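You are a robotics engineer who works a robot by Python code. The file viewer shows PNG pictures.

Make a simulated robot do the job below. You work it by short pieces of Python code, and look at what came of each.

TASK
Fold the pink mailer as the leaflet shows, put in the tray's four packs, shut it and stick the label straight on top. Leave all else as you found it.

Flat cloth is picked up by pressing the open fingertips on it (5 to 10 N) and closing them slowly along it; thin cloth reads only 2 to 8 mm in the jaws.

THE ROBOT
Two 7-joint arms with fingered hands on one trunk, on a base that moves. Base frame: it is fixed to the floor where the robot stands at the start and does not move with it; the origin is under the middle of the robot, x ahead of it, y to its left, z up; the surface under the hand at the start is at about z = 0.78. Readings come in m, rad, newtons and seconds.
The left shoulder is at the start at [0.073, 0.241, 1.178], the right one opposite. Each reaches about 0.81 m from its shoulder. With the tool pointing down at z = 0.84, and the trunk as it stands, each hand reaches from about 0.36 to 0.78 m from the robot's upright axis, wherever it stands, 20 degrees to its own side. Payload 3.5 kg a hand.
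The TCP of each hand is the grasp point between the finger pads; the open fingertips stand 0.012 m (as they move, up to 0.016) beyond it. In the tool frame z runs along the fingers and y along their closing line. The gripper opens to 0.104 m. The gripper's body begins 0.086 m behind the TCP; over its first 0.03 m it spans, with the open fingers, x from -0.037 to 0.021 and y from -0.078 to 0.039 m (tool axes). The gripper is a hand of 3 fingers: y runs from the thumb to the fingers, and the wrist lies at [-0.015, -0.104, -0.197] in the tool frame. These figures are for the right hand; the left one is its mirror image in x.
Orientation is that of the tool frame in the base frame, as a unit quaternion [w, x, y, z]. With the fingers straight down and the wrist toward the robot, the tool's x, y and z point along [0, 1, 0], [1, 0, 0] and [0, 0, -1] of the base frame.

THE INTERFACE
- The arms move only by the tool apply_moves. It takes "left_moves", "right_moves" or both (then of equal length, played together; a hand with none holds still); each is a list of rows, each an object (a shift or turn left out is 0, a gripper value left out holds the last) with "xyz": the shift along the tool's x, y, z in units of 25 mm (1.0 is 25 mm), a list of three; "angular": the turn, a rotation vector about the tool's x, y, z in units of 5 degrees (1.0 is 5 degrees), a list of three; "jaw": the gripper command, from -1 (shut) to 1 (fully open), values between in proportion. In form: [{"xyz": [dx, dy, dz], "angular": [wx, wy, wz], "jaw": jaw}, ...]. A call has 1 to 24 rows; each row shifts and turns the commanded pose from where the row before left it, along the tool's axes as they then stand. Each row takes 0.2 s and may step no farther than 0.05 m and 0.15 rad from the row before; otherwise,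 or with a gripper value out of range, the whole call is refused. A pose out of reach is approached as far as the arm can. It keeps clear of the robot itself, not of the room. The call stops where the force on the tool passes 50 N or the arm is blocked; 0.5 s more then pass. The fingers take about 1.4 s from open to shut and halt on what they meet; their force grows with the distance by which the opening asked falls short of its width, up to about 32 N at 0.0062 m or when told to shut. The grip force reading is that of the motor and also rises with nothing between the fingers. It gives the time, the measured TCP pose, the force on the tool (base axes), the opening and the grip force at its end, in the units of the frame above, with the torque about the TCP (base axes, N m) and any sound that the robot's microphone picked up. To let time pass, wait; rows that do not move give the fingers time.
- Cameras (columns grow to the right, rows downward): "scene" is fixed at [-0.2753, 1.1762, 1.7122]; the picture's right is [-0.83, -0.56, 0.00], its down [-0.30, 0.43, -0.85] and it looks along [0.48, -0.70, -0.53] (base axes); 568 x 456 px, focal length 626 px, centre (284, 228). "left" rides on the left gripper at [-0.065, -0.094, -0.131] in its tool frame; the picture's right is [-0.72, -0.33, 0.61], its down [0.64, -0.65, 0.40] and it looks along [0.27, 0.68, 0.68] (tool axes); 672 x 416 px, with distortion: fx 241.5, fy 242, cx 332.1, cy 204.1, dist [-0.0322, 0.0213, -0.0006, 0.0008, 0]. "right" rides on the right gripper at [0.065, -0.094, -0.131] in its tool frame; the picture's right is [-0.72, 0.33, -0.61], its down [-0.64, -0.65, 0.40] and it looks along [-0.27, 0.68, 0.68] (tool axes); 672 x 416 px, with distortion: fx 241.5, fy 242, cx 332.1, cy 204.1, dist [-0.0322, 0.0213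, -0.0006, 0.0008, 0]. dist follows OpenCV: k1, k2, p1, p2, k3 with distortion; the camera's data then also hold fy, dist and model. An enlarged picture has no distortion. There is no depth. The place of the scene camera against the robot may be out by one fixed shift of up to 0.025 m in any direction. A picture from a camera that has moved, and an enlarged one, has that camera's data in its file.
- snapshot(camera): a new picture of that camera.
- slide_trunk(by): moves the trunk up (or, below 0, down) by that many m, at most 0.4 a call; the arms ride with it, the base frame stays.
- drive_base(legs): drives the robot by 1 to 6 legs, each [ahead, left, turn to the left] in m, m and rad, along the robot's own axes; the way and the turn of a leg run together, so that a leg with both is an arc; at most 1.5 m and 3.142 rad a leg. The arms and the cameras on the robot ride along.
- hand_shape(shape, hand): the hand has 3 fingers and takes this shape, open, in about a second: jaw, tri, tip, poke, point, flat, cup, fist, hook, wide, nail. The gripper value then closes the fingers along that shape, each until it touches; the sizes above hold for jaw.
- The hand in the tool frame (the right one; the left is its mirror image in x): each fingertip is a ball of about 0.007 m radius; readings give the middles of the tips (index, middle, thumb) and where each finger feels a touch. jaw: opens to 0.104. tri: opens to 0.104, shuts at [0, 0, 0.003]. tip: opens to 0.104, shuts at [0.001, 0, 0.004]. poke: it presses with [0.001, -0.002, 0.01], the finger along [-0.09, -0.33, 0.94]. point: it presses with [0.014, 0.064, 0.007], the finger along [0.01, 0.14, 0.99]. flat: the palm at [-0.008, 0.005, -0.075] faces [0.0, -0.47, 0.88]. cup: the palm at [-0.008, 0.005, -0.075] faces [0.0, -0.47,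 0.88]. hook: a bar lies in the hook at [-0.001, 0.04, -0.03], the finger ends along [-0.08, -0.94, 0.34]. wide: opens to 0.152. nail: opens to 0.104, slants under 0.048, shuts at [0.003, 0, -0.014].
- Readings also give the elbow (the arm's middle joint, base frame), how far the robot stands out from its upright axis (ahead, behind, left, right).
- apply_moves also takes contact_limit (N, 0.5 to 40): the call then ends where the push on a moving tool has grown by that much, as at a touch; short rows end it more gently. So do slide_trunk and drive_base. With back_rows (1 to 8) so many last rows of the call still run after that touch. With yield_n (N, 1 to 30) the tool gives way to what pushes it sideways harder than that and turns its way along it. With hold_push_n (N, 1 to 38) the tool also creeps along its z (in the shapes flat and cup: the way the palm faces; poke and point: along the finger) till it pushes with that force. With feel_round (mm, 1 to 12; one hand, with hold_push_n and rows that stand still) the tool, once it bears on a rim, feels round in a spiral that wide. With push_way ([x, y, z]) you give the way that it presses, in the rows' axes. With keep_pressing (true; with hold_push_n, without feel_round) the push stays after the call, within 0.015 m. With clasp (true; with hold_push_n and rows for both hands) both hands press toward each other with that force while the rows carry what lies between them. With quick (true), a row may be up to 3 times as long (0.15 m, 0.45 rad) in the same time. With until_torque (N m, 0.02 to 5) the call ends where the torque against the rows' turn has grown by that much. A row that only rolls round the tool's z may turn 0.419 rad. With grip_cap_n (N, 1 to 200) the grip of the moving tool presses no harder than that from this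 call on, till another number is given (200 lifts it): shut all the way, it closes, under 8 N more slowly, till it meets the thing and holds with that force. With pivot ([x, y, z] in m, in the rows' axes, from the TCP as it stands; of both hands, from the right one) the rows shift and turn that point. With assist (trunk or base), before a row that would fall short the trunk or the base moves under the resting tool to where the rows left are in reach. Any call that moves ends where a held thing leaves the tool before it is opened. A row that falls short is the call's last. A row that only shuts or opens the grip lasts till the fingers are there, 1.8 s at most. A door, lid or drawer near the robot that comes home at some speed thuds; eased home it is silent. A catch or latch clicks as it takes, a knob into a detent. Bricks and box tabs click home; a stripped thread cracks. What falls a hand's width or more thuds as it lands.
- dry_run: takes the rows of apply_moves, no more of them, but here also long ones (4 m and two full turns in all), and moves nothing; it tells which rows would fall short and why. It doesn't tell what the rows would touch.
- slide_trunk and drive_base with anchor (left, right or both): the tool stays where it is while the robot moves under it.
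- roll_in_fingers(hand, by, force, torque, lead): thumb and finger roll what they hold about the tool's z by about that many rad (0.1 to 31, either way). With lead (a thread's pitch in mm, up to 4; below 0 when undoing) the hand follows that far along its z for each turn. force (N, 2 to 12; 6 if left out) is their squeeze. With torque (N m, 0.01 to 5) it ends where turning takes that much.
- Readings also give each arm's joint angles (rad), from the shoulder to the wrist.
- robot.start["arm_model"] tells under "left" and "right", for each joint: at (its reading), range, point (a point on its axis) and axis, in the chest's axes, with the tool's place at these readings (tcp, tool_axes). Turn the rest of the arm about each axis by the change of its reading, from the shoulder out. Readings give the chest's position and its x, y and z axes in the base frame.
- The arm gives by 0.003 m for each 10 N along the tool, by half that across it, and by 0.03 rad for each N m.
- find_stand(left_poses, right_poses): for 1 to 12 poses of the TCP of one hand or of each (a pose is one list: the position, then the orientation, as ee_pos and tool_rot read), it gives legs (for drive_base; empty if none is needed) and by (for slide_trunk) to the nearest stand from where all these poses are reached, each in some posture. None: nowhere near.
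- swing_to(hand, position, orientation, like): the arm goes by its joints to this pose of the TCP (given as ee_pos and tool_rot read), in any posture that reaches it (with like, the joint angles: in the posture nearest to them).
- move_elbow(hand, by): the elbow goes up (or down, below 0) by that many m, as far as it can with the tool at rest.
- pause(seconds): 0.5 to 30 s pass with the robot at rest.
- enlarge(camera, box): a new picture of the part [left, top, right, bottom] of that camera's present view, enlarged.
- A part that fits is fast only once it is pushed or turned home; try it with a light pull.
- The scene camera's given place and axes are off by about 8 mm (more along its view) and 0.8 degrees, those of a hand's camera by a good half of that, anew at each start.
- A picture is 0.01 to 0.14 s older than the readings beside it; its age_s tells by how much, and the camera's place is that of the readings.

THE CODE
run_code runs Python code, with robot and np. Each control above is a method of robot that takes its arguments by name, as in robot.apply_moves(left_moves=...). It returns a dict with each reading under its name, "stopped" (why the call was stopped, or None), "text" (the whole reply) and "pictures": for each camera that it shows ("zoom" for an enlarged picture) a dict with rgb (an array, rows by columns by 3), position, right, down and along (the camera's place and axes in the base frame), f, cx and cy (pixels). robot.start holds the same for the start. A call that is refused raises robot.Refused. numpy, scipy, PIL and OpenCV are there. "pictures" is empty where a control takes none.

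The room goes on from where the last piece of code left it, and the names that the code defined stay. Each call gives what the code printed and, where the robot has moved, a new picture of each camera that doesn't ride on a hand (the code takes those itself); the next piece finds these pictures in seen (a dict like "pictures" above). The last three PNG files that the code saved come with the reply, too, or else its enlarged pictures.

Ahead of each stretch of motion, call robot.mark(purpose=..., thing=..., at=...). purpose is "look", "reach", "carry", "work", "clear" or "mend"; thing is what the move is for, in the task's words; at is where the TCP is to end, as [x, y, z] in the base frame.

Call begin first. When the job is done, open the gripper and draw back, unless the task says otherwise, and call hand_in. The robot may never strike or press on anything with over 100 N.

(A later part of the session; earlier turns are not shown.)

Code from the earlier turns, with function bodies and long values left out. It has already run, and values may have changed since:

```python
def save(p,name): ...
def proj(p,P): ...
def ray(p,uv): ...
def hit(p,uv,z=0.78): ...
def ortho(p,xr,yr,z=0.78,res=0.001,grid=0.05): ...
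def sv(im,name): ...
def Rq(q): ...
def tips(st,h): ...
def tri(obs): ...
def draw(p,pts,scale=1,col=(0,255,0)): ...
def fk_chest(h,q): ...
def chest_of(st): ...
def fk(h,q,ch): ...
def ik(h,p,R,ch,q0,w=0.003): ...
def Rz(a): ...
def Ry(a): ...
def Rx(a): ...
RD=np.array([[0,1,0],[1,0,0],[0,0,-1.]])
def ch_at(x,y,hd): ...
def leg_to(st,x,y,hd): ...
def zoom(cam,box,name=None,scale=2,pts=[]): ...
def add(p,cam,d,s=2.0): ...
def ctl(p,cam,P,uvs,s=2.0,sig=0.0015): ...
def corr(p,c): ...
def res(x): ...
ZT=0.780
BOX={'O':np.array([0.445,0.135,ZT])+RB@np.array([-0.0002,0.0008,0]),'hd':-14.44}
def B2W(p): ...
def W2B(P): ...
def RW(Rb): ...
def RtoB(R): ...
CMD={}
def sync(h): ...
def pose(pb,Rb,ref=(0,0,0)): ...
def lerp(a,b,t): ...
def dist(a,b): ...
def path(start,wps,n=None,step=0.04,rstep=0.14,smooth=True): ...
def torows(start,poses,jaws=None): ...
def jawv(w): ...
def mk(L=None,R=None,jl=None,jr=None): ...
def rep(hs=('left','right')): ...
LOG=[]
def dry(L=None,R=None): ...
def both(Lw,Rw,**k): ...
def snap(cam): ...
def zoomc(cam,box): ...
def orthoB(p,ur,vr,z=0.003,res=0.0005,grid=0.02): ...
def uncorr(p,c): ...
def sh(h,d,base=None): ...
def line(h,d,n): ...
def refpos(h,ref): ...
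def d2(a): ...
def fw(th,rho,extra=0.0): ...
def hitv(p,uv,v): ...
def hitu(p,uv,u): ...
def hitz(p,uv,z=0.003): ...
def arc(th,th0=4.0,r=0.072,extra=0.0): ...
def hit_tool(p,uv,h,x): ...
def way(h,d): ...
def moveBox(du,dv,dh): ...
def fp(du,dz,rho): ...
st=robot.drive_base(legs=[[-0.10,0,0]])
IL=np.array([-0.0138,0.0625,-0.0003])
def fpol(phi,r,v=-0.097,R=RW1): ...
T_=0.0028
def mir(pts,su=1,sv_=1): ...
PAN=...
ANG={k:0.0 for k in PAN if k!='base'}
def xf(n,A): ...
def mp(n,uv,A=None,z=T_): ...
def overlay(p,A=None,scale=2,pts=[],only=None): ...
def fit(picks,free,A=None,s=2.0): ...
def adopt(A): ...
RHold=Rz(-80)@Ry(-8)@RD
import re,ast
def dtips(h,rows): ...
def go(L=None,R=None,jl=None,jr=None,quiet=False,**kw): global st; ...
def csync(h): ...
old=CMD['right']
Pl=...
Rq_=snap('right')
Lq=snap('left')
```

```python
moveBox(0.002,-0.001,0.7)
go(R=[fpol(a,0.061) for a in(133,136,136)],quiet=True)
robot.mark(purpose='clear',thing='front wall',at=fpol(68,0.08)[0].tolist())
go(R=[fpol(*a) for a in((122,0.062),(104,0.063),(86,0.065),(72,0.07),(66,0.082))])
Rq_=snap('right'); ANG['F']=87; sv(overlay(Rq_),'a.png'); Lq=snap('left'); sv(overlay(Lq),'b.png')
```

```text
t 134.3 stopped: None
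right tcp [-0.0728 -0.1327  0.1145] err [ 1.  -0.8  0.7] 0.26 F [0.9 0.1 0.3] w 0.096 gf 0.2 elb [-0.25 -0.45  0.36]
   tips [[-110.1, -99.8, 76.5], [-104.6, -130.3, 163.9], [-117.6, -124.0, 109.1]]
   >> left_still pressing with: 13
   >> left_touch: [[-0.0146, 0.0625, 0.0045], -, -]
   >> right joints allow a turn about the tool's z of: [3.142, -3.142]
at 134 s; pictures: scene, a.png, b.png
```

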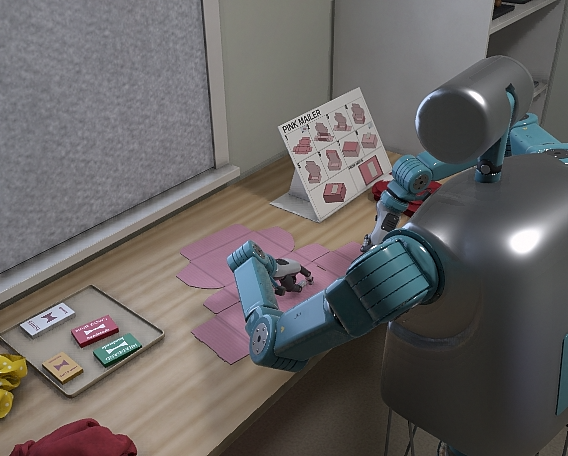

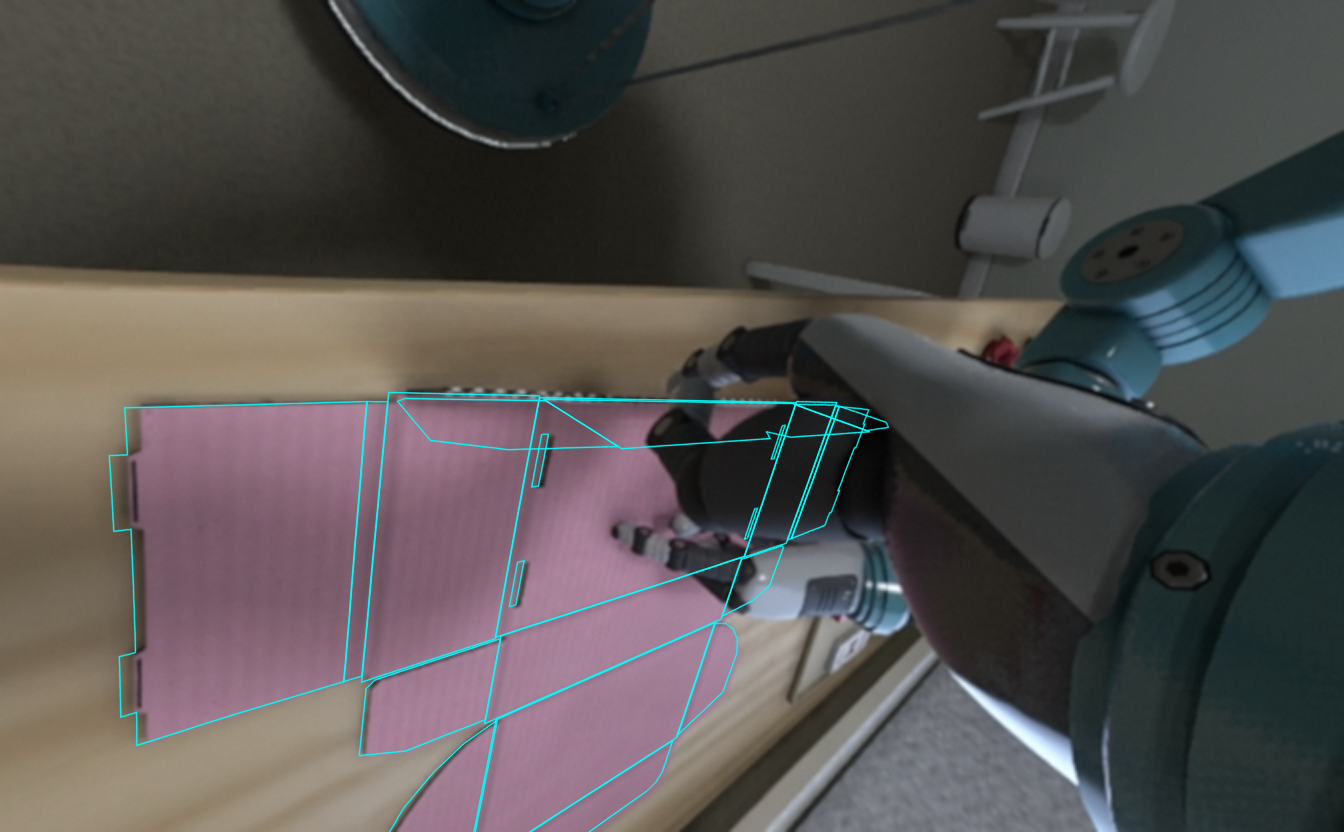

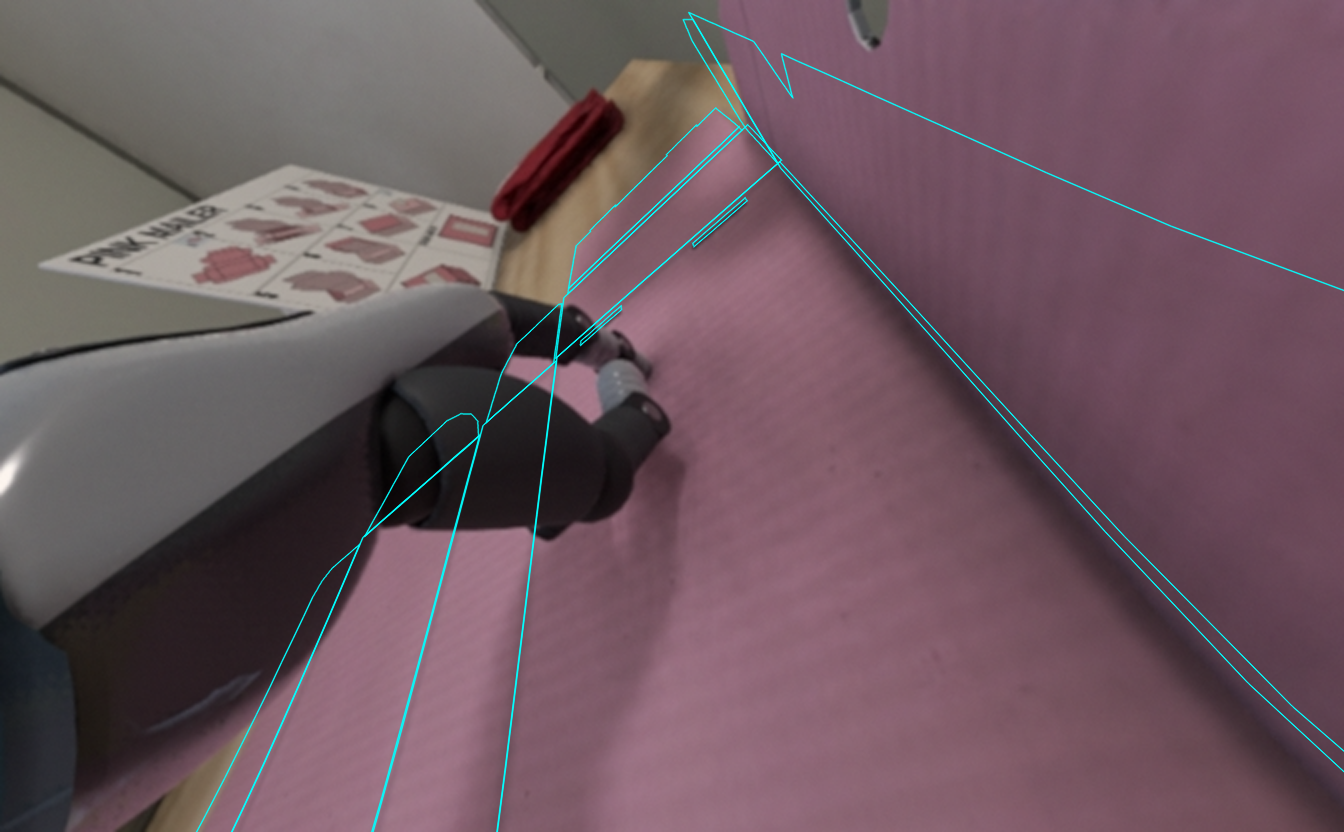

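```python
A=fit([(Lq,'F',(-0.1412,0.0),(870,47)),(Rq_,'eFR',(-0.1337,-0.1945),(452,393)),(Rq_,'iR',(-0.073,-0.2737),(141,409)),(Rq_,'iR',(0.073,-0.2737),(149,741)),(Rq_,'eKR',(0.1337,-0.1945),(368,755)),(Rq_,'base',(0.058,-0.1147),(519,605)),(Rq_,'base',(-0.058,-0.1147),(551,436)),(Lq,'base',(-0.058,-0.1168),(746,198))],['du','dv','dh','F'])
```

```text
{'du': np.float64(1.2), 'dv': np.float64(3.3), 'dh': np.float64(-0.2), 'F': np.float64(70.5)} res mm [ 1.9  0.4 -3.4  2.6  0.1 -0.2 -0.1  0.6 -2.3 -0.8  0.8 -0.3  1.6 -0.4  0.2  2.6]
at 134 s; pictures: none, as the robot has not moved
```

```python
adopt(A)
from matplotlib.path import Path as MPath
```

```text
Traceback (most recent call last):
  File "code62", line 3, in <module>
    from matplotlib.path import Path as MPath
ModuleNotFoundError: No module named 'matplotlib'
at 134 s; pictures: none, as the robot has not moved
```

```python
def chain(pts,n=4):
    out=[]
    for a,b in zip(pts,pts[1:]): out+=list(np.linspace(a,b,n,endpoint=False))
    return out+[np.array(pts[-1],float)]
def handS(h,shape,w=0.104):
    if shape=='point':
        parts={'index':[(0.014,0.0635,-0.0005,.007),(0.013,0.0635,-0.020,.009),(0.012,0.056,-0.043,.010),(0.010,0.028,-0.078,.013)],
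         'middle':[(-0.0098,-0.0067,-0.0576,.007),(-0.012,-0.003,-0.039,.009),(-0.014,0.025,-0.033,.0105),(-0.015,0.03,-0.08,.012)],
         'thumb':[(0.019,0.0315,-0.027,.008),(0.016,0.006,-0.030,.011),(0.01,-0.022,-0.055,.014),(0.003,-0.03,-0.095,.022)]}
    else:
        k=np.clip(w/0.104,0,1.5); f=lambda a,b:tuple(np.array(a)*(1-k)+np.array(b)*k)
        parts={'index':[f((0.006,0.007,0.004,.007),(0.0055,0.058,0.003,.007)),f((0.007,0.020,-0.012,.009),(0.007,0.062,-0.017,.009)),f((0.009,0.031,-0.034,.010),(0.009,0.057,-0.042,.010)),(0.010,0.028,-0.078,.013)],
         'middle':[f((-0.011,0.007,0.004,.007),(-0.011,0.059,0.004,.007)),f((-0.012,0.022,-0.012,.009),(-0.012,0.065,-0.017,.009)),f((-0.014,0.035,-0.035,.0105),(-0.014,0.062,-0.043,.0105)),(-0.015,0.03,-0.08,.012)],
         'thumb':[f((0,-0.008,0.003,.0078),(0,-0.059,0.002,.0078)),f((0,-0.020,-0.020,.011),(0,-0.055,-0.023,.011)),f((0,-0.030,-0.055,.014),(0,-0.044,-0.057,.014)),(0.002,-0.03,-0.095,.022)]}
    parts['palm']=[(0.008,0.02,-0.09,.018),(0.0,-0.05,-0.14,.024)]
    parts['palm2']=[(-0.014,0.02,-0.09,.016),(-0.016,-0.05,-0.14,.022)]
    parts['wrist']=[(-0.012,-0.062,-0.152,.040),(-0.015,-0.104,-0.197,.052)]
    parts['cam']=[(0.068,-0.102,-0.139,.023),(0.03,-0.09,-0.16,.012)]
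    S=[];N=[]
    for k_,p in parts.items():
        c=chain(p); S+=c; N+=[k_]*len(c)
    S=np.array(S)
    if h=='left': S[:,0]*=-1
    return S,np.array(N)
def handB(h,P,shape,w=0.104):
    S,N=handS(h,shape,w); return W2B(P[0]+S[:,:3]@P[1].T),S[:,3],N
def polyd(Q,poly):
    poly=np.array(poly); a=poly; b=np.roll(poly,-1,0); ab=b-a
    ap=Q[:,None,:]-a[None]; t=np.clip((ap*ab).sum(-1)/(ab*ab).sum(-1),0,1)
    d=np.linalg.norm(ap-t[...,None]*ab,axis=-1).min(1)
    cond=(a[None,:,1]>Q[:,None,1])!=(b[None,:,1]>Q[:,None,1])
    xi=a[None,:,0]+(Q[:,None,1]-a[None,:,1])*ab[None,:,0]/np.where(ab[None,:,1]==0,1e-12,ab[None,:,1])
    inside=((cond&(Q[:,None,0]<xi)).sum(1)%2)==1
    return np.where(inside,0,d)
def pand(C,n,A):
    R,t=xf(n,A); L=(C-t)@R; d=polyd(L[:,:2],PAN[n][3]); dz=np.maximum(np.abs(L[:,2]-T_/2)-T_/2,0)
    return np.hypot(d,dz)
def clear(h,P,shape,A,w=0.104,lim=0.012,other=None,skip=()):
    C,r,N=handB(h,P,shape,w); out=[]
    for n in PAN:
        if n in skip: continue
        d=pand(C,n,A)-r
        for part in set(N):
            m=d[N==part].min()
            if m<lim: out.append((round(m*1000),str(part),n))
    d=C[:,2]-r
    for part in set(N):
        m=d[N==part].min()
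        if m<lim: out.append((round(m*1000),str(part),'table'))
    if other is not None:
        C2,r2,N2=other; D=np.linalg.norm(C[:,None]-C2[None],axis=-1)-r[:,None]-r2[None]
        i,j=np.unravel_index(D.argmin(),D.shape)
        if D[i,j]<lim+0.015: out.append((round(D[i,j]*1000),str(N[i]),'other '+str(N2[j])))
    return sorted(out)
def reach(h,P,ch=None):
    ch=ch or chest_of(st); w=P[0]+P[1]@np.array([-0.015*(1 if h=='right' else -1),-0.104,-0.197])
    s=ch[0]+ch[1]@np.array([0.02,0.2405*(1 if h=='left' else -1),0]); return round(float(np.linalg.norm(w-s)),3)
print('stretched was',reach('left',(np.array(LOG[-17]['left_ee_pos']),Rq(LOG[-17]['left_tool_rot']))),[ (round(reach('left',(np.array(l['left_ee_pos']),Rq(l['left_tool_rot'])),chest_of(l)),3),l['left_joint angles'][3]) for l in LOG[-22:-8]])
print('axis in box',W2B(np.r_[st['robot x, y, heading'][:2],ZT]),BOX)
for yaw in (0,-20,-40):
    Ra=Rx(-55)@Rz(yaw)@RD
    P=pose((0.215,0.15,0.009),Ra,IL); print(yaw,Ra[:,2],reach('left',P),W2B(P[0]+P[1]@np.array([0.015,-0.104,-0.197])),clear('left',P,'point',ANG,skip=PAN))
```

```text
stretched was 0.584 [(0.564, 0.698), (0.565, 0.691), (0.565, 0.693), (0.563, 0.719), (0.582, 0.3), (0.582, 0.204), (0.584, 0.201), (0.583, 0.215), (0.515, 1.173), (0.52, 1.143), (0.488, 1.349), (0.491, 1.332), (0.492, 1.323), (0.493, 1.325)]
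axis in box [-0.5177  0.013   0.    ] {'O': array([0.3763, 0.1563, 0.78  ]), 'hd': np.float64(-13.270910357522364)}
0 [ 0.     -0.8192 -0.5736] 0.579 [0.0485 0.3276 0.0982] [(-6, 'middle', 'table'), (2, 'index', 'table')]
-20 [ 0.     -0.8192 -0.5736] 0.625 [0.0684 0.3593 0.053 ] [(-16, 'middle', 'table'), (0, 'thumb', 'table'), (1, 'wrist', 'table'), (3, 'index', 'table'), (11, 'palm2', 'table')]
-40 [ 0.     -0.8192 -0.5736] 0.681 [0.106  0.3852 0.0161] [(-36, 'wrist', 'table'), (-28, 'middle', 'table'), (-21, 'thumb', 'table'), (-11, 'palm2', 'table'), (-3, 'palm', 'table'), (3, 'index', 'table')]
at 134 s; pictures: none, as the robot has not moved
```

```python
print(ANG['F'])
IL=np.array([-0.014,0.0635,-0.0005]); IR=np.array([0.014,0.0635,-0.0005])
def wristB(h,P): return np.round(W2B(P[0]+P[1]@np.array([0.015*(1 if h=='left' else -1),-0.104,-0.197])),3)
for lean in (50,60,70):
  for yaw in (10,25,40):
    for az in (0,20):
      Ra=Rz(az)@Rx(-lean)@Rz(yaw)@RD
      P=pose((0.215,0.153,0.009),Ra,IL); print(lean,yaw,az,reach('left',P),wristB('left',P),clear('left',P,'point',ANG,skip=PAN,lim=0.01))
```

```text
70.49803781497054
50 10 0 0.554 [0.045 0.303 0.136] [(2, 'index', 'table'), (3, 'middle', 'table')]
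50 10 20 0.516 [0.004 0.236 0.136] [(2, 'index', 'table'), (3, 'middle', 'table')]
50 25 0 0.542 [0.051 0.275 0.169] [(2, 'index', 'table')]
50 25 20 0.515 [0.019 0.211 0.169] [(2, 'index', 'table')]
50 40 0 0.545 [0.068 0.249 0.201] [(2, 'index', 'table')]
50 40 20 0.526 [0.044 0.193 0.201] [(2, 'index', 'table')]
60 10 0 0.571 [0.045 0.323 0.108] [(-3, 'middle', 'table'), (2, 'index', 'table')]
60 10 20 0.526 [-0.003  0.255  0.108] [(-3, 'middle', 'table'), (2, 'index', 'table')]
60 25 0 0.555 [0.051 0.301 0.146] [(2, 'index', 'table'), (7, 'middle', 'table')]
60 25 20 0.517 [0.01  0.236 0.146] [(2, 'index', 'table'), (7, 'middle', 'table')]
60 40 0 0.553 [0.068 0.28  0.181] [(2, 'index', 'table')]
60 40 20 0.522 [0.033 0.223 0.181] [(2, 'index', 'table')]
70 10 0 0.589 [0.045 0.337 0.077] [(-10, 'middle', 'table'), (2, 'index', 'table'), (5, 'palm2', 'table')]
70 10 20 0.54 [-0.008  0.268  0.077] [(-10, 'middle', 'table'), (2, 'index', 'table'), (5, 'palm2', 'table')]
70 25 0 0.57 [0.051 0.322 0.118] [(1, 'middle', 'table'), (2, 'index', 'table')]
70 25 20 0.525 [0.003 0.256 0.118] [(1, 'middle', 'table'), (2, 'index', 'table')]
70 40 0 0.566 [0.068 0.308 0.157] [(2, 'index', 'table')]
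70 40 20 0.523 [0.024 0.249 0.157] [(2, 'index', 'table')]
at 134 s; pictures: none, as the robot has not moved
```

```python
ANG['F']=70.5
def tiltA(al,A=None):
    """blank tilted about the tuck flap's far edge, front up"""
    A=dict(A or ANG); R=Ry(al); piv=np.array([0.372,0,0]); t=piv-R@piv
    A.update(pitch=al,du=t[0]*1000,dz=t[2]*1000); return A,R,t
RP=Ry(-17)@RD
pin=mp('F',(-0.0795-0.050,-0.045),z=T_/2); print(pin)
Ppin=pose(pin,RP,(0,0,0.004))
def Plift(al,dR=0):
    A,R,t=tiltA(al); return pose(R@pin+t,Ry(dR)@R@RP,(0,0,0.004))
Ra=Rx(-60)@Rz(35)@RD
PLwait=pose((0.215,0.205,0.014),Ra,IL); PLin=pose((0.215,0.153,0.010),Ra,IL)
print('pinch',clear('right',Ppin,'jaw',ANG,w=0.045),wristB('right',Ppin))
for al in (0,8,14,16):
    A_=tiltA(al)[0]; print(al,mp('F',(-0.1295,0),A_),'flap',mp('dL',(0.219,0.176),A_,0),clear('left',PLwait,'point',A_,lim=0.02),clear('left',PLin,'point',A_,lim=0.02))
q,e,ea=ik('left',*PLin,chest_of(st),np.array(st['left_joint angles'])); print(q,e,W2B(fk('left',q,chest_of(st))[2][3]))
up=pose(pin+np.array([-0.012,0,0.075]),RP,(0,0,0.004))
Lw=[sh('left',(0,0,0.025)),pose((0.10,0.10,0.07),Rx(-25)@Rz(-25)@RD,IL),pose((0.21,0.21,0.04),Ra,IL)]
Rw=[sh('right',(-0.01,0,0.03)),up]
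Lp,Rp=both(Lw,Rw); print(len(Lp))
dry(Lp,Rp)
for a,b in zip(Lp,Rp): print(clear('left',a,'point',ANG,other=handB('right',b,'point'),lim=0.01),clear('right',b,'point',ANG,lim=0.01))
dry([Lp[-1],PLwait,PLin,PLin],[Rp[-1],Ppin,Plift(8),Plift(16)])
```

```text
[-0.0962 -0.045   0.0485]
pinch [] [-0.254 -0.06   0.21 ]
0 [-0.0949  0.      0.049 ] flap [0.219 0.176 0.   ] [(7, 'index', 'table'), (19, 'middle', 'table')] [(0, 'index', 'dL'), (3, 'index', 'table'), (15, 'middle', 'table')]
8 [-0.0835  0.      0.1135] flap [0.2205 0.176  0.0213] [(7, 'index', 'table'), (19, 'middle', 'table')] [(-7, 'index', 'dL'), (-2, 'middle', 'eKL'), (3, 'index', 'table'), (7, 'thumb', 'dL'), (15, 'middle', 'table'), (17, 'thumb', 'eKL')]
14 [-0.0691  0.      0.1605] flap [0.2235 0.176  0.037 ] [(7, 'index', 'table'), (19, 'middle', 'table'), (19, 'thumb', 'eKL')] [(-5, 'middle', 'eKL'), (-4, 'thumb', 'eKL'), (-3, 'thumb', 'dL'), (3, 'index', 'table'), (6, 'index', 'dL'), (15, 'middle', 'table'), (17, 'wrist', 'iL')]
16 [-0.0633  0.      0.1758] flap [0.2249 0.176  0.0422] [(7, 'index', 'table'), (17, 'thumb', 'eKL'), (19, 'middle', 'table')] [(-12, 'thumb', 'eKL'), (2, 'middle', 'eKL'), (2, 'thumb', 'dL'), (3, 'index', 'table'), (6, 'wrist', 'iL'), (10, 'index', 'dL'), (13, 'palm2', 'iL'), (15, 'middle', 'table')]
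[ 0.8772  0.1803 -0.1817  0.8586  0.8722 -1.0291  0.7632] 5.9243209573202795e-05 [-0.2176  0.293   0.1985]
18
every row is in reach
left fingertips at the last pose, as now bent (base frame): [[0.628, 0.312, 0.817], [0.568, 0.367, 0.863], [0.607, 0.33, 0.849]]
right fingertips at the last pose, as now bent (base frame): [[0.32, 0.137, 0.926], [0.234, 0.133, 0.961], [0.285, 0.15, 0.942]]
[] []
[] []
[] []
[] []
[] []
[] []
[] []
[] []
[] []
[] []
[] []
[] []
[] []
[] []
[] []
[] []
[] []
[] []
every row is in reach
left fingertips at the last pose, as now bent (base frame): [[0.62, 0.256, 0.787], [0.56, 0.31, 0.833], [0.6, 0.274, 0.819]]
right fingertips at the last pose, as now bent (base frame): [[0.366, 0.126, 0.961], [0.293, 0.119, 1.017], [0.337, 0.137, 0.987]]
at 134 s; pictures: scene
```

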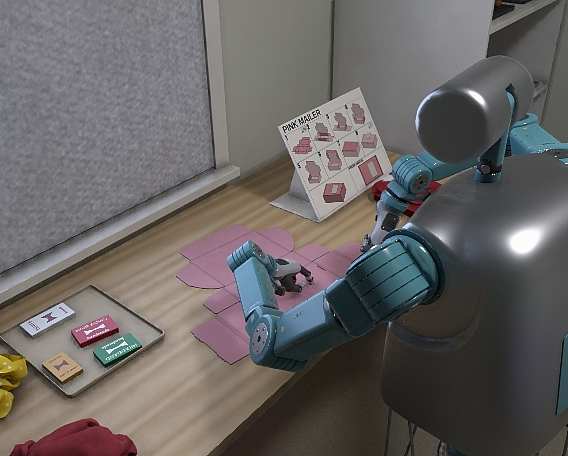

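```python
ch=chest_of(st); chl=(ch[0]+np.array([0.005,0,-0.06]),ch[1])
for u_,az,yaw,lean in((0.24,0,35,60),(0.24,-10,35,60),(0.245,-10,25,55),(0.235,-15,30,58)):
    Ra=Rz(az)@Rx(-lean)@Rz(yaw)@RD; PLin=pose((u_,0.156,0.009),Ra,IL)
    print(u_,az,yaw,lean,reach('left',PLin,chl),reach('left',pose((u_,0.205,0.075),Ra,IL)))
    for al in (14,17):
        print('   ',clear('left',PLin,'point',tiltA(al)[0],lim=0.012))
    for th in (14,30,50,70,90,110):
        A_=dict(ANG,K=th); c=mp('dL',(u_,0.156),A_,z=-0.019 if th<20 else -0.012); P=pose(c,Ra,IL)
        print('      ',th,clear('left',P,'point',A_,lim=0.005))
```

```text
0.24 0 35 60 0.549 0.558
    [(-8, 'thumb', 'dL'), (1, 'index', 'dL'), (2, 'index', 'table'), (11, 'thumb', 'eKL')]
    [(-8, 'thumb', 'dL'), (2, 'index', 'table'), (2, 'thumb', 'eKL'), (7, 'index', 'dL')]
       14 [(-3, 'index', 'dL')]
       30 [(-7, 'index', 'dL')]
       50 [(-6, 'index', 'dL')]
       70 [(-3, 'index', 'dL')]
       90 [(1, 'index', 'dL'), (1, 'thumb', 'dL')]
       110 [(-7, 'thumb', 'dL')]
0.24 -10 35 60 0.576 0.586
    [(-7, 'thumb', 'dL'), (0, 'index', 'dL'), (2, 'index', 'table')]
    [(-5, 'thumb', 'dL'), (2, 'index', 'table'), (6, 'index', 'dL'), (11, 'thumb', 'eKL')]
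       14 [(-2, 'index', 'dL')]
       30 [(-7, 'index', 'dL')]
       50 [(-4, 'index', 'dL')]
       70 [(0, 'index', 'dL')]
       90 [(-2, 'thumb', 'dL'), (4, 'index', 'dL')]
       110 [(-5, 'thumb', 'dL')]
0.245 -10 25 55 0.575 0.586
    [(-8, 'thumb', 'dL'), (-2, 'index', 'dL'), (2, 'index', 'table'), (10, 'middle', 'table')]
    [(-2, 'thumb', 'dL'), (2, 'index', 'table'), (3, 'index', 'dL'), (10, 'middle', 'table'), (11, 'thumb', 'eKL')]
       14 [(-4, 'index', 'dL')]
       30 [(-8, 'index', 'dL')]
       50 [(-5, 'index', 'dL')]
       70 [(-1, 'index', 'dL')]
       90 [(2, 'thumb', 'dL'), (4, 'index', 'dL')]
       110 [(-5, 'thumb', 'dL')]
0.235 -15 30 58 0.583 0.595
    [(-6, 'thumb', 'dL'), (0, 'index', 'dL'), (2, 'index', 'table'), (11, 'middle', 'table')]
    [(0, 'thumb', 'dL'), (2, 'index', 'table'), (6, 'index', 'dL'), (9, 'thumb', 'eKL'), (11, 'middle', 'table')]
       14 [(-3, 'index', 'dL')]
       30 [(-7, 'index', 'dL')]
       50 [(-3, 'index', 'dL')]
       70 [(1, 'index', 'dL')]
       90 [(-1, 'thumb', 'dL')]
       110 [(-9, 'thumb', 'dL'), (5, 'index', 'dL')]
at 134 s; pictures: none, as the robot has not moved
```

```python
for shape,ref in(('point',IL),):
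  for u_,az,yaw,lean in((0.23,0,50,60),(0.23,0,55,70),(0.23,5,62,70),(0.225,10,70,72)):
    Ra=Rz(az)@Rx(-lean)@Rz(yaw)@RD; PLin=pose((u_,0.154,0.009),Ra,ref)
    q,e,ea=ik('left',*PLin,chl,np.array(st['left_joint angles']))
    print(shape,u_,az,yaw,lean,reach('left',PLin,chl),reach('left',PLin),reach('left',pose((u_,0.205,0.075),Ra,ref)),np.round(q,2),round(e,4))
    for al in (12,14,17):
        print('   ',clear('left',PLin,shape,tiltA(al)[0],lim=0.012))
```

```text
point 0.23 0 50 60 0.552 0.575 0.56 [ 1.06  0.17 -0.24  0.85  0.75 -1.28  1.15] 0.0001
    [(-3, 'index', 'dL'), (1, 'thumb', 'dL'), (2, 'index', 'table'), (8, 'middle', 'dL'), (9, 'middle', 'eKL')]
    [(-4, 'thumb', 'dL'), (1, 'index', 'dL'), (2, 'index', 'table'), (5, 'middle', 'eKL'), (10, 'middle', 'dL')]
    [(-9, 'thumb', 'dL'), (2, 'index', 'table'), (4, 'middle', 'eKL'), (7, 'index', 'dL')]
point 0.23 0 55 70 0.567 0.59 0.577 [ 1.13  0.22 -0.31  0.67  1.02 -1.23  1.13] 0.0001
    [(1, 'thumb', 'dL'), (2, 'index', 'dL'), (2, 'index', 'table'), (9, 'middle', 'dL')]
    [(-5, 'thumb', 'dL'), (2, 'index', 'table'), (6, 'index', 'dL'), (9, 'middle', 'eKL'), (12, 'middle', 'dL')]
    [(-9, 'thumb', 'dL'), (2, 'index', 'table'), (8, 'middle', 'eKL')]
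point 0.23 5 62 70 0.566 0.589 0.575 [ 1.16  0.19 -0.3   0.68  0.93 -1.27  1.35] 0.0001
    [(1, 'index', 'dL'), (2, 'index', 'table'), (3, 'thumb', 'dL'), (5, 'middle', 'dL')]
    [(-3, 'thumb', 'dL'), (2, 'index', 'table'), (6, 'index', 'dL'), (6, 'middle', 'dL')]
    [(-8, 'thumb', 'dL'), (2, 'index', 'table'), (9, 'middle', 'eKL'), (10, 'middle', 'dL')]
point 0.225 10 70 72 0.567 0.589 0.576 [ 1.18  0.17 -0.29  0.66  0.9  -1.3   1.54] 0.0001
    [(2, 'index', 'table'), (3, 'index', 'dL'), (3, 'thumb', 'dL'), (4, 'middle', 'dL')]
    [(-2, 'thumb', 'dL'), (2, 'index', 'table'), (4, 'middle', 'dL'), (8, 'index', 'dL')]
    [(-8, 'thumb', 'dL'), (2, 'index', 'table'), (7, 'middle', 'dL'), (9, 'middle', 'eKL')]
at 134 s; pictures: none, as the robot has not moved
```

```python
ML=np.array([0.011,0.0583,0.0044])
for u_,az,yaw,lean in((0.225,0,50,55),(0.225,0,60,55),(0.225,5,60,62),(0.225,0,45,62)):
    Ra=Rz(az)@Rx(-lean)@Rz(yaw)@RD; PLin=pose((u_,0.148,0.0105),Ra,ML)
    q,e,ea=ik('left',*PLin,chl,np.array(st['left_joint angles']))
    print(u_,az,yaw,lean,reach('left',PLin,chl),reach('left',PLin),reach('left',pose((u_,0.205,0.075),Ra,ML)),np.round(q,2),round(e,4))
    for al in (14,17):
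        print('   ',clear('left',PLin,'jaw',tiltA(al)[0],lim=0.015))
```

```text
0.225 0 50 55 0.564 0.584 0.57 [ 1.19  0.13 -0.34  0.72  0.72 -1.25  1.18] 0.0
    [(-9, 'index', 'dL'), (0, 'middle', 'dL'), (3, 'middle', 'table'), (13, 'index', 'table')]
    [(-9, 'index', 'dL'), (3, 'middle', 'table'), (6, 'middle', 'dL'), (13, 'index', 'table'), (14, 'thumb', 'K')]
0.225 0 60 55 0.584 0.602 0.589 [ 1.45  0.06 -0.61  0.24  0.96 -1.16  1.21] 0.0003
    [(-9, 'index', 'dL'), (1, 'middle', 'dL'), (3, 'middle', 'table'), (11, 'index', 'table')]
    [(-10, 'index', 'dL'), (3, 'middle', 'table'), (7, 'middle', 'dL'), (11, 'index', 'table')]
0.225 5 60 62 0.576 0.596 0.583 [ 1.3   0.13 -0.43  0.51  0.88 -1.21  1.34] 0.0001
    [(-10, 'index', 'dL'), (3, 'middle', 'table'), (6, 'middle', 'dL'), (12, 'index', 'table')]
    [(-5, 'index', 'dL'), (3, 'middle', 'table'), (12, 'index', 'table'), (12, 'middle', 'dL')]
0.225 0 45 62 0.559 0.581 0.568 [ 1.11  0.18 -0.27  0.78  0.85 -1.2   1.06] 0.0001
    [(-9, 'index', 'dL'), (3, 'middle', 'table'), (5, 'middle', 'dL'), (15, 'index', 'table')]
    [(-9, 'index', 'dL'), (3, 'middle', 'table'), (11, 'middle', 'dL'), (12, 'thumb', 'K'), (15, 'index', 'table')]
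at 134 s; pictures: none, as the robot has not moved
```

```python
def touchpose(h,shape,panel,uv,A,Rb,ref,parts=('index',),w=0.104,pen=0.0,z0=-0.03):
    """move the ref point along the panel normal from the outer side until the named parts touch"""
    for z in np.arange(z0,0.0,0.0005):
        P=pose(mp(panel,uv,A,z=z),Rb,ref); C,r,N=handB(h,P,shape,w); m=np.isin(N,parts)
        if (pand(C[m],panel,A)-r[m]).min()<=0: break
    return pose(mp(panel,uv,A,z=z+pen),Rb,ref),z
def RaK(th):
    t=np.clip((th-10)/100,0,1); return Rx(-(66-28*t))@Rz(55-85*t)@RD
PRhold=pose((-0.025,-0.005,0.0105),Ry(-18)@Rz(82)@Ry(-12)@RD,(0,-0.008,0.003))
oth=handB('right',PRhold,'jaw',0.0)
print('R hold',clear('right',PRhold,'jaw',ANG,w=0.0,lim=0.02),wristB('right',PRhold))
for th in (11,25,40,55,70,85,100,110,120):
    A_=dict(ANG,K=th); P,z=touchpose('left','point','dL',(0.228,0.155),A_,RaK(th),IL)
    print(th,round(z,4),reach('left',P,chl),wristB('left',P),clear('left',P,'point',A_,lim=0.008,other=oth),[c for c in clear('right',PRhold,'jaw',A_,w=0,lim=0.015) if c[2] in('K','lid','tuck','dR','eKR')])
```

```text
R hold [(0, 'thumb', 'base'), (2, 'index', 'base'), (3, 'thumb', 'table'), (4, 'index', 'table'), (7, 'middle', 'base'), (10, 'middle', 'table')] [-0.083 -0.141  0.176]
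11 -0.022 0.562 [0.108 0.285 0.196] [(0, 'index', 'dL'), (0, 'index', 'table'), (7, 'middle', 'dL'), (7, 'thumb', 'dL')] []
25 -0.0235 0.532 [0.081 0.285 0.215] [(0, 'index', 'dL'), (6, 'thumb', 'dL')] []
40 -0.0235 0.497 [0.049 0.29  0.231] [(0, 'index', 'dL'), (6, 'thumb', 'dL')] []
55 -0.022 0.462 [0.015 0.301 0.243] [(0, 'index', 'dL'), (7, 'thumb', 'dL')] []
70 -0.019 0.429 [-0.02   0.315  0.249] [(0, 'index', 'dL'), (8, 'thumb', 'dL')] []
85 -0.014 0.4 [-0.053  0.332  0.249] [(0, 'index', 'dL')] []
100 -0.0085 0.38 [-0.082  0.35   0.24 ] [(0, 'index', 'dL')] []
110 -0.007 0.374 [-0.094  0.362  0.232] [(0, 'index', 'dL'), (7, 'thumb', 'dL')] []
120 -0.0065 0.355 [-0.118  0.362  0.222] [(0, 'index', 'dL'), (3, 'thumb', 'dL')] [(3, 'wrist', 'dR'), (6, 'wrist', 'lid'), (8, 'wrist', 'tuck')]
at 134 s; pictures: none, as the robot has not moved
```

```python
Ra=RaK(0)
PLwait=pose((0.226,0.208,0.016),Ra,IL)
DZ=0.07
up=(Ppin[0]+np.array([0,0,DZ]),Ppin[1]); Lup=(PLwait[0]+np.array([0,0,DZ]),PLwait[1])
csync('left')
Lw=[sh('left',(0,0,0.03)),pose((0.10,0.09,0.075),Rx(-28)@Rz(-15)@RD,IL),Lup]
Rw=[sh('right',(-0.01,0,0.025)),up]
Lp,Rp=both(Lw,Rw,rstep=0.147,step=0.045); print(len(Lp))
r=dry(Lp,Rp)
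bad=[clear('left',a,'point',ANG,other=handB('right',b,'point'),lim=0.005)+clear('right',b,'point',ANG,lim=0.005) for a,b in zip(Lp,Rp)]; print(bad)
if 'every row is in reach' in r['text'] and len(Lp)<=24:
    robot.mark(purpose='reach',thing='front wall and left dust flap',at=Ppin[0].tolist())
    go(Lp,Rp)
    st=robot.hand_shape(shape='jaw',hand='right')
    Rq_=snap('right'); sv(overlay(Rq_),'a.png'); Lq=snap('left'); sv(overlay(Lq),'b.png')
```

```text
19
every row is in reach
left fingertips at the last pose, as now bent (base frame): [[0.644, 0.306, 0.865], [0.594, 0.353, 0.928], [0.632, 0.323, 0.902]]
right fingertips at the last pose, as now bent (base frame): [[0.332, 0.134, 0.921], [0.246, 0.13, 0.956], [0.296, 0.147, 0.937]]
[[], [], [], [], [], [], [], [], [], [], [], [], [], [], [], [], [], [], []]
t 138.9 stopped: None
left tcp [0.178  0.1898 0.1254] err [-0.1  0.2 -0.6] 0.2 F [-0.4  0.4 -0.4] w 0.0002 gf 0.0 elb [-0.17  0.3   0.27]
   tips [[225.1, 207.3, 86.4], [165.0, 241.4, 148.2], [209.8, 220.2, 121.9]]
right tcp [-0.0976 -0.045   0.1219] err [-0.3 -0.  -0.5] 0.23 F [-0.1 -0.6 -0.1] w 0.0 gf 0.1 elb [-0.28 -0.32  0.17]
   tips [[-37.0, -30.5, 139.9], [-120.7, -55.0, 175.1], [-75.4, -25.9, 157.2]]
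   >> left joints allow a turn about the tool's z of: [1.047, -0.175]
   >> right joints allow a turn about the tool's z of: [0.698, -5.061]
at 140 s; pictures: scene, a.png, b.png
```

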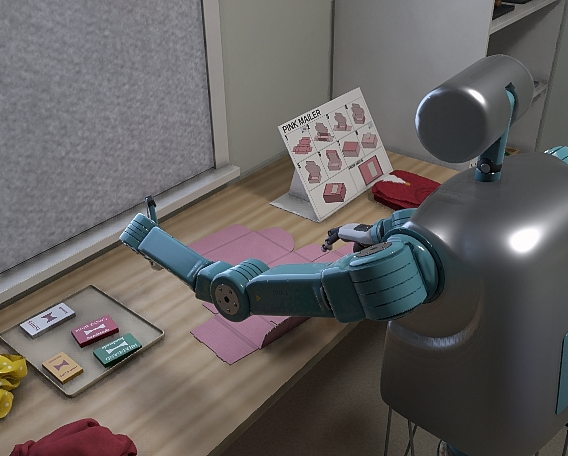

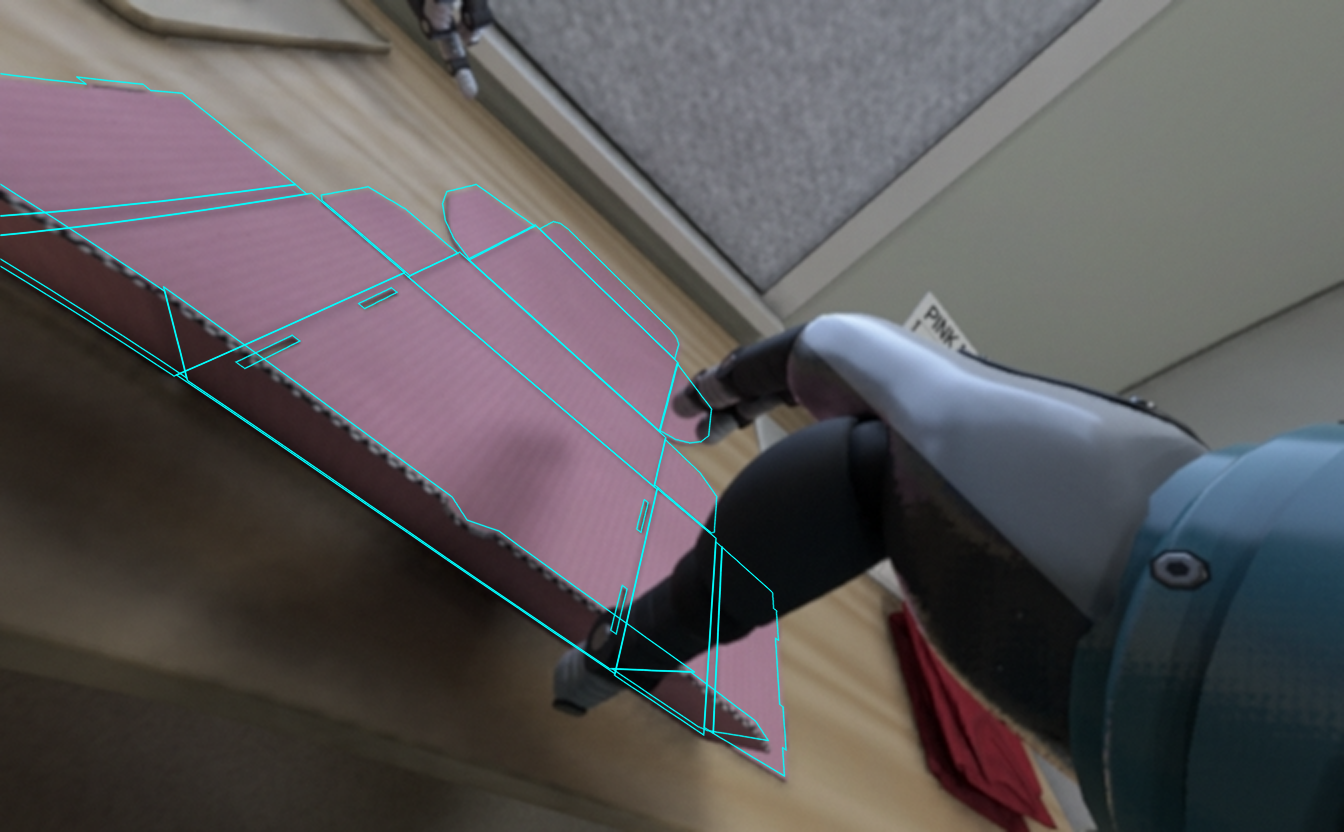

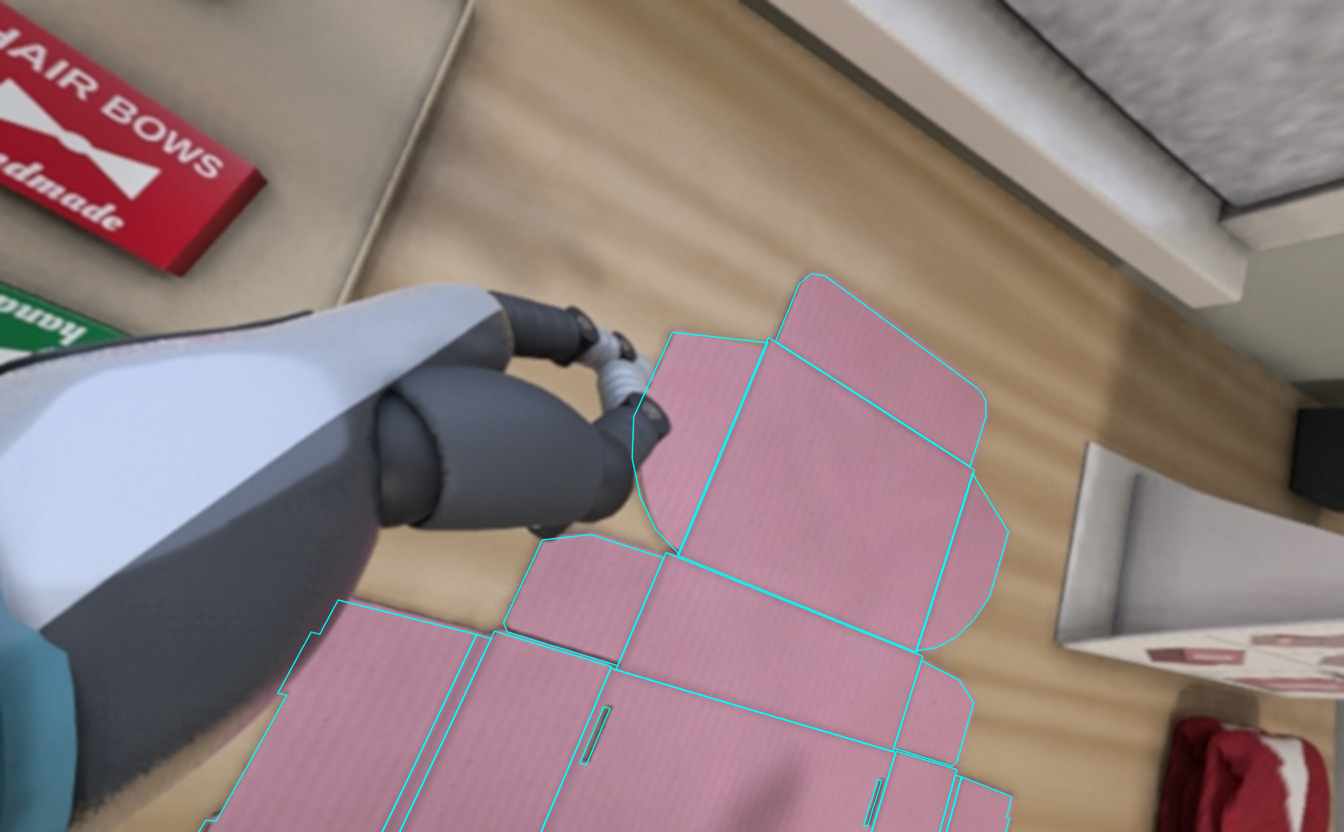

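```python
Zp=zoomc('left',[560,150,672,300]); sv(draw(Zp,[],2),'a.png')
Lp0=Lq
sv(ortho(Lq,(0.45,0.95),(-0.75,0.0),res=0.001),'b.png')
Zt=zoomc('scene',[0,270,180,410]); sv(ortho(Zt,(0.5,0.9),(0.38,0.78),z=0.797,res=0.0005),'c.png')
```

```text
at 140 s; pictures: a.png, b.png, c.png
```

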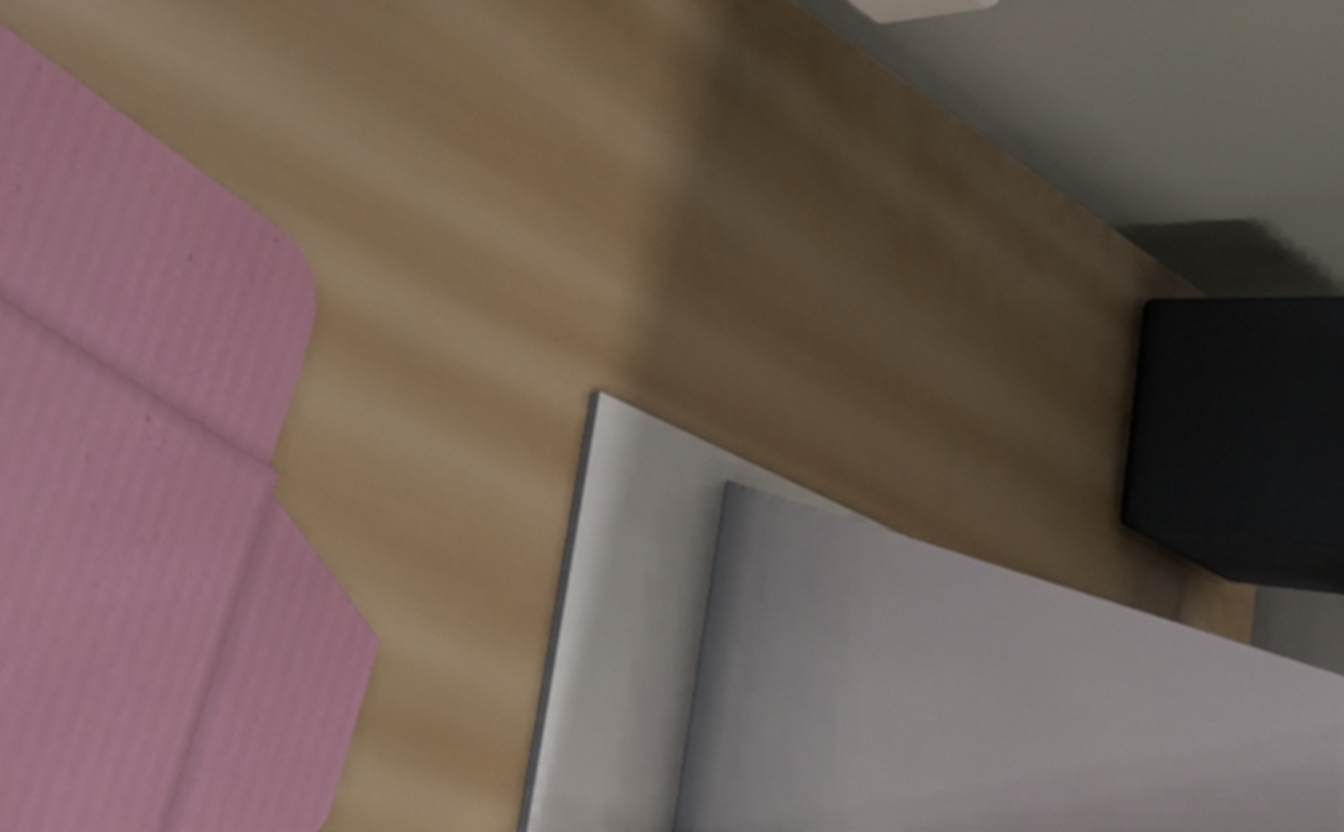

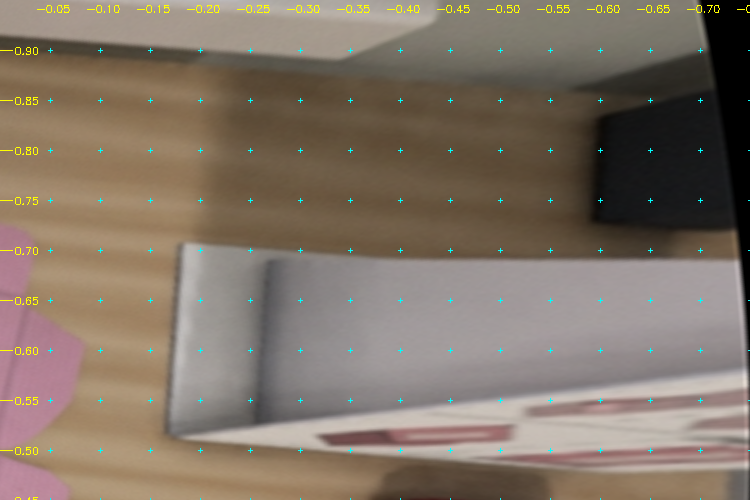

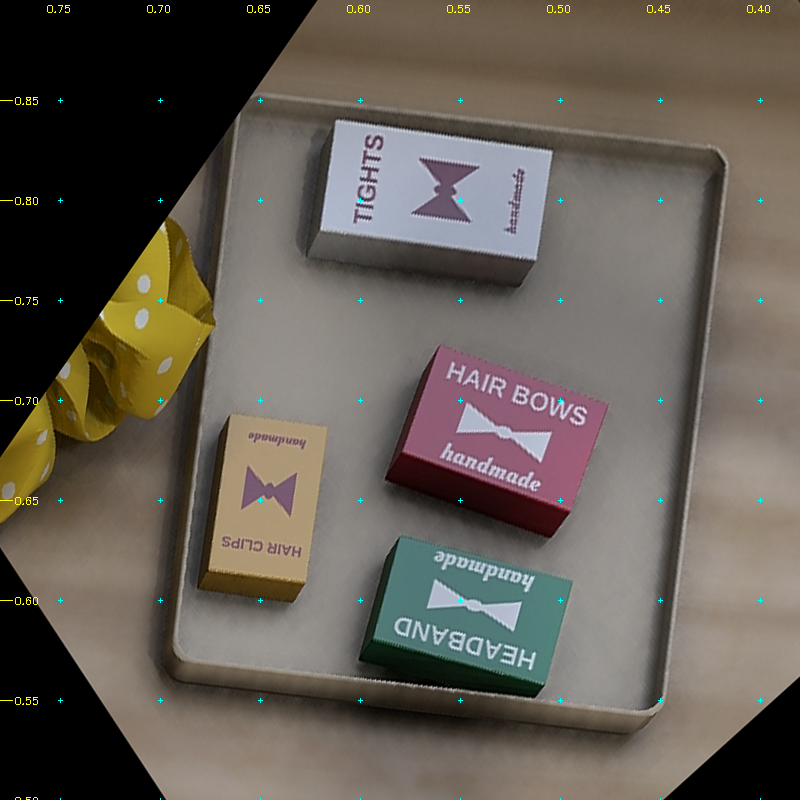

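```python
st=robot.slide_trunk(by=-0.068); csync('left');csync('right'); rep(); print(st['chest position'],st['chest axes'])
print(W2B(CMD['right'][0])-W2B(Ppin[0]),np.degrees(dist(CMD['right'],Ppin)[1]),refpos('left',IL))
Rq_=snap('right'); sv(overlay(Rq_),'a.png')
```

```text
t 141.4 stopped: None
left tcp [0.1791 0.1888 0.0584] err [-0.2 -1.2  1.3] 0.24 F [-0.5  0.4 -0.1] w 0.0002 gf 0.1 elb [-0.17  0.3   0.17]
   tips [[226.3, 206.4, 19.6], [166.0, 240.3, 81.3], [210.9, 219.2, 55.1]]
right tcp [-0.0967 -0.046   0.0541] err [ 1.2 -0.4 -0.1] 0.23 F [-0.2 -0.6 -0.2] w 0.1014 gf 0.1 elb [-0.38 -0.24  0.04]
   tips [[-39.7, -40.7, 67.7], [-39.0, -57.0, 67.3], [-152.1, -45.9, 35.5]]
[-0.0521, 0.2682, 1.118] [[0.945, -0.2519, -0.2088], [0.2576, 0.9663, 0.0002], [0.2017, -0.0539, 0.978]]
[-0.0005 -0.0006  0.0018] 0.06965984082729286 [0.2272 0.2084 0.0171]
at 141 s; pictures: scene, a.png
```

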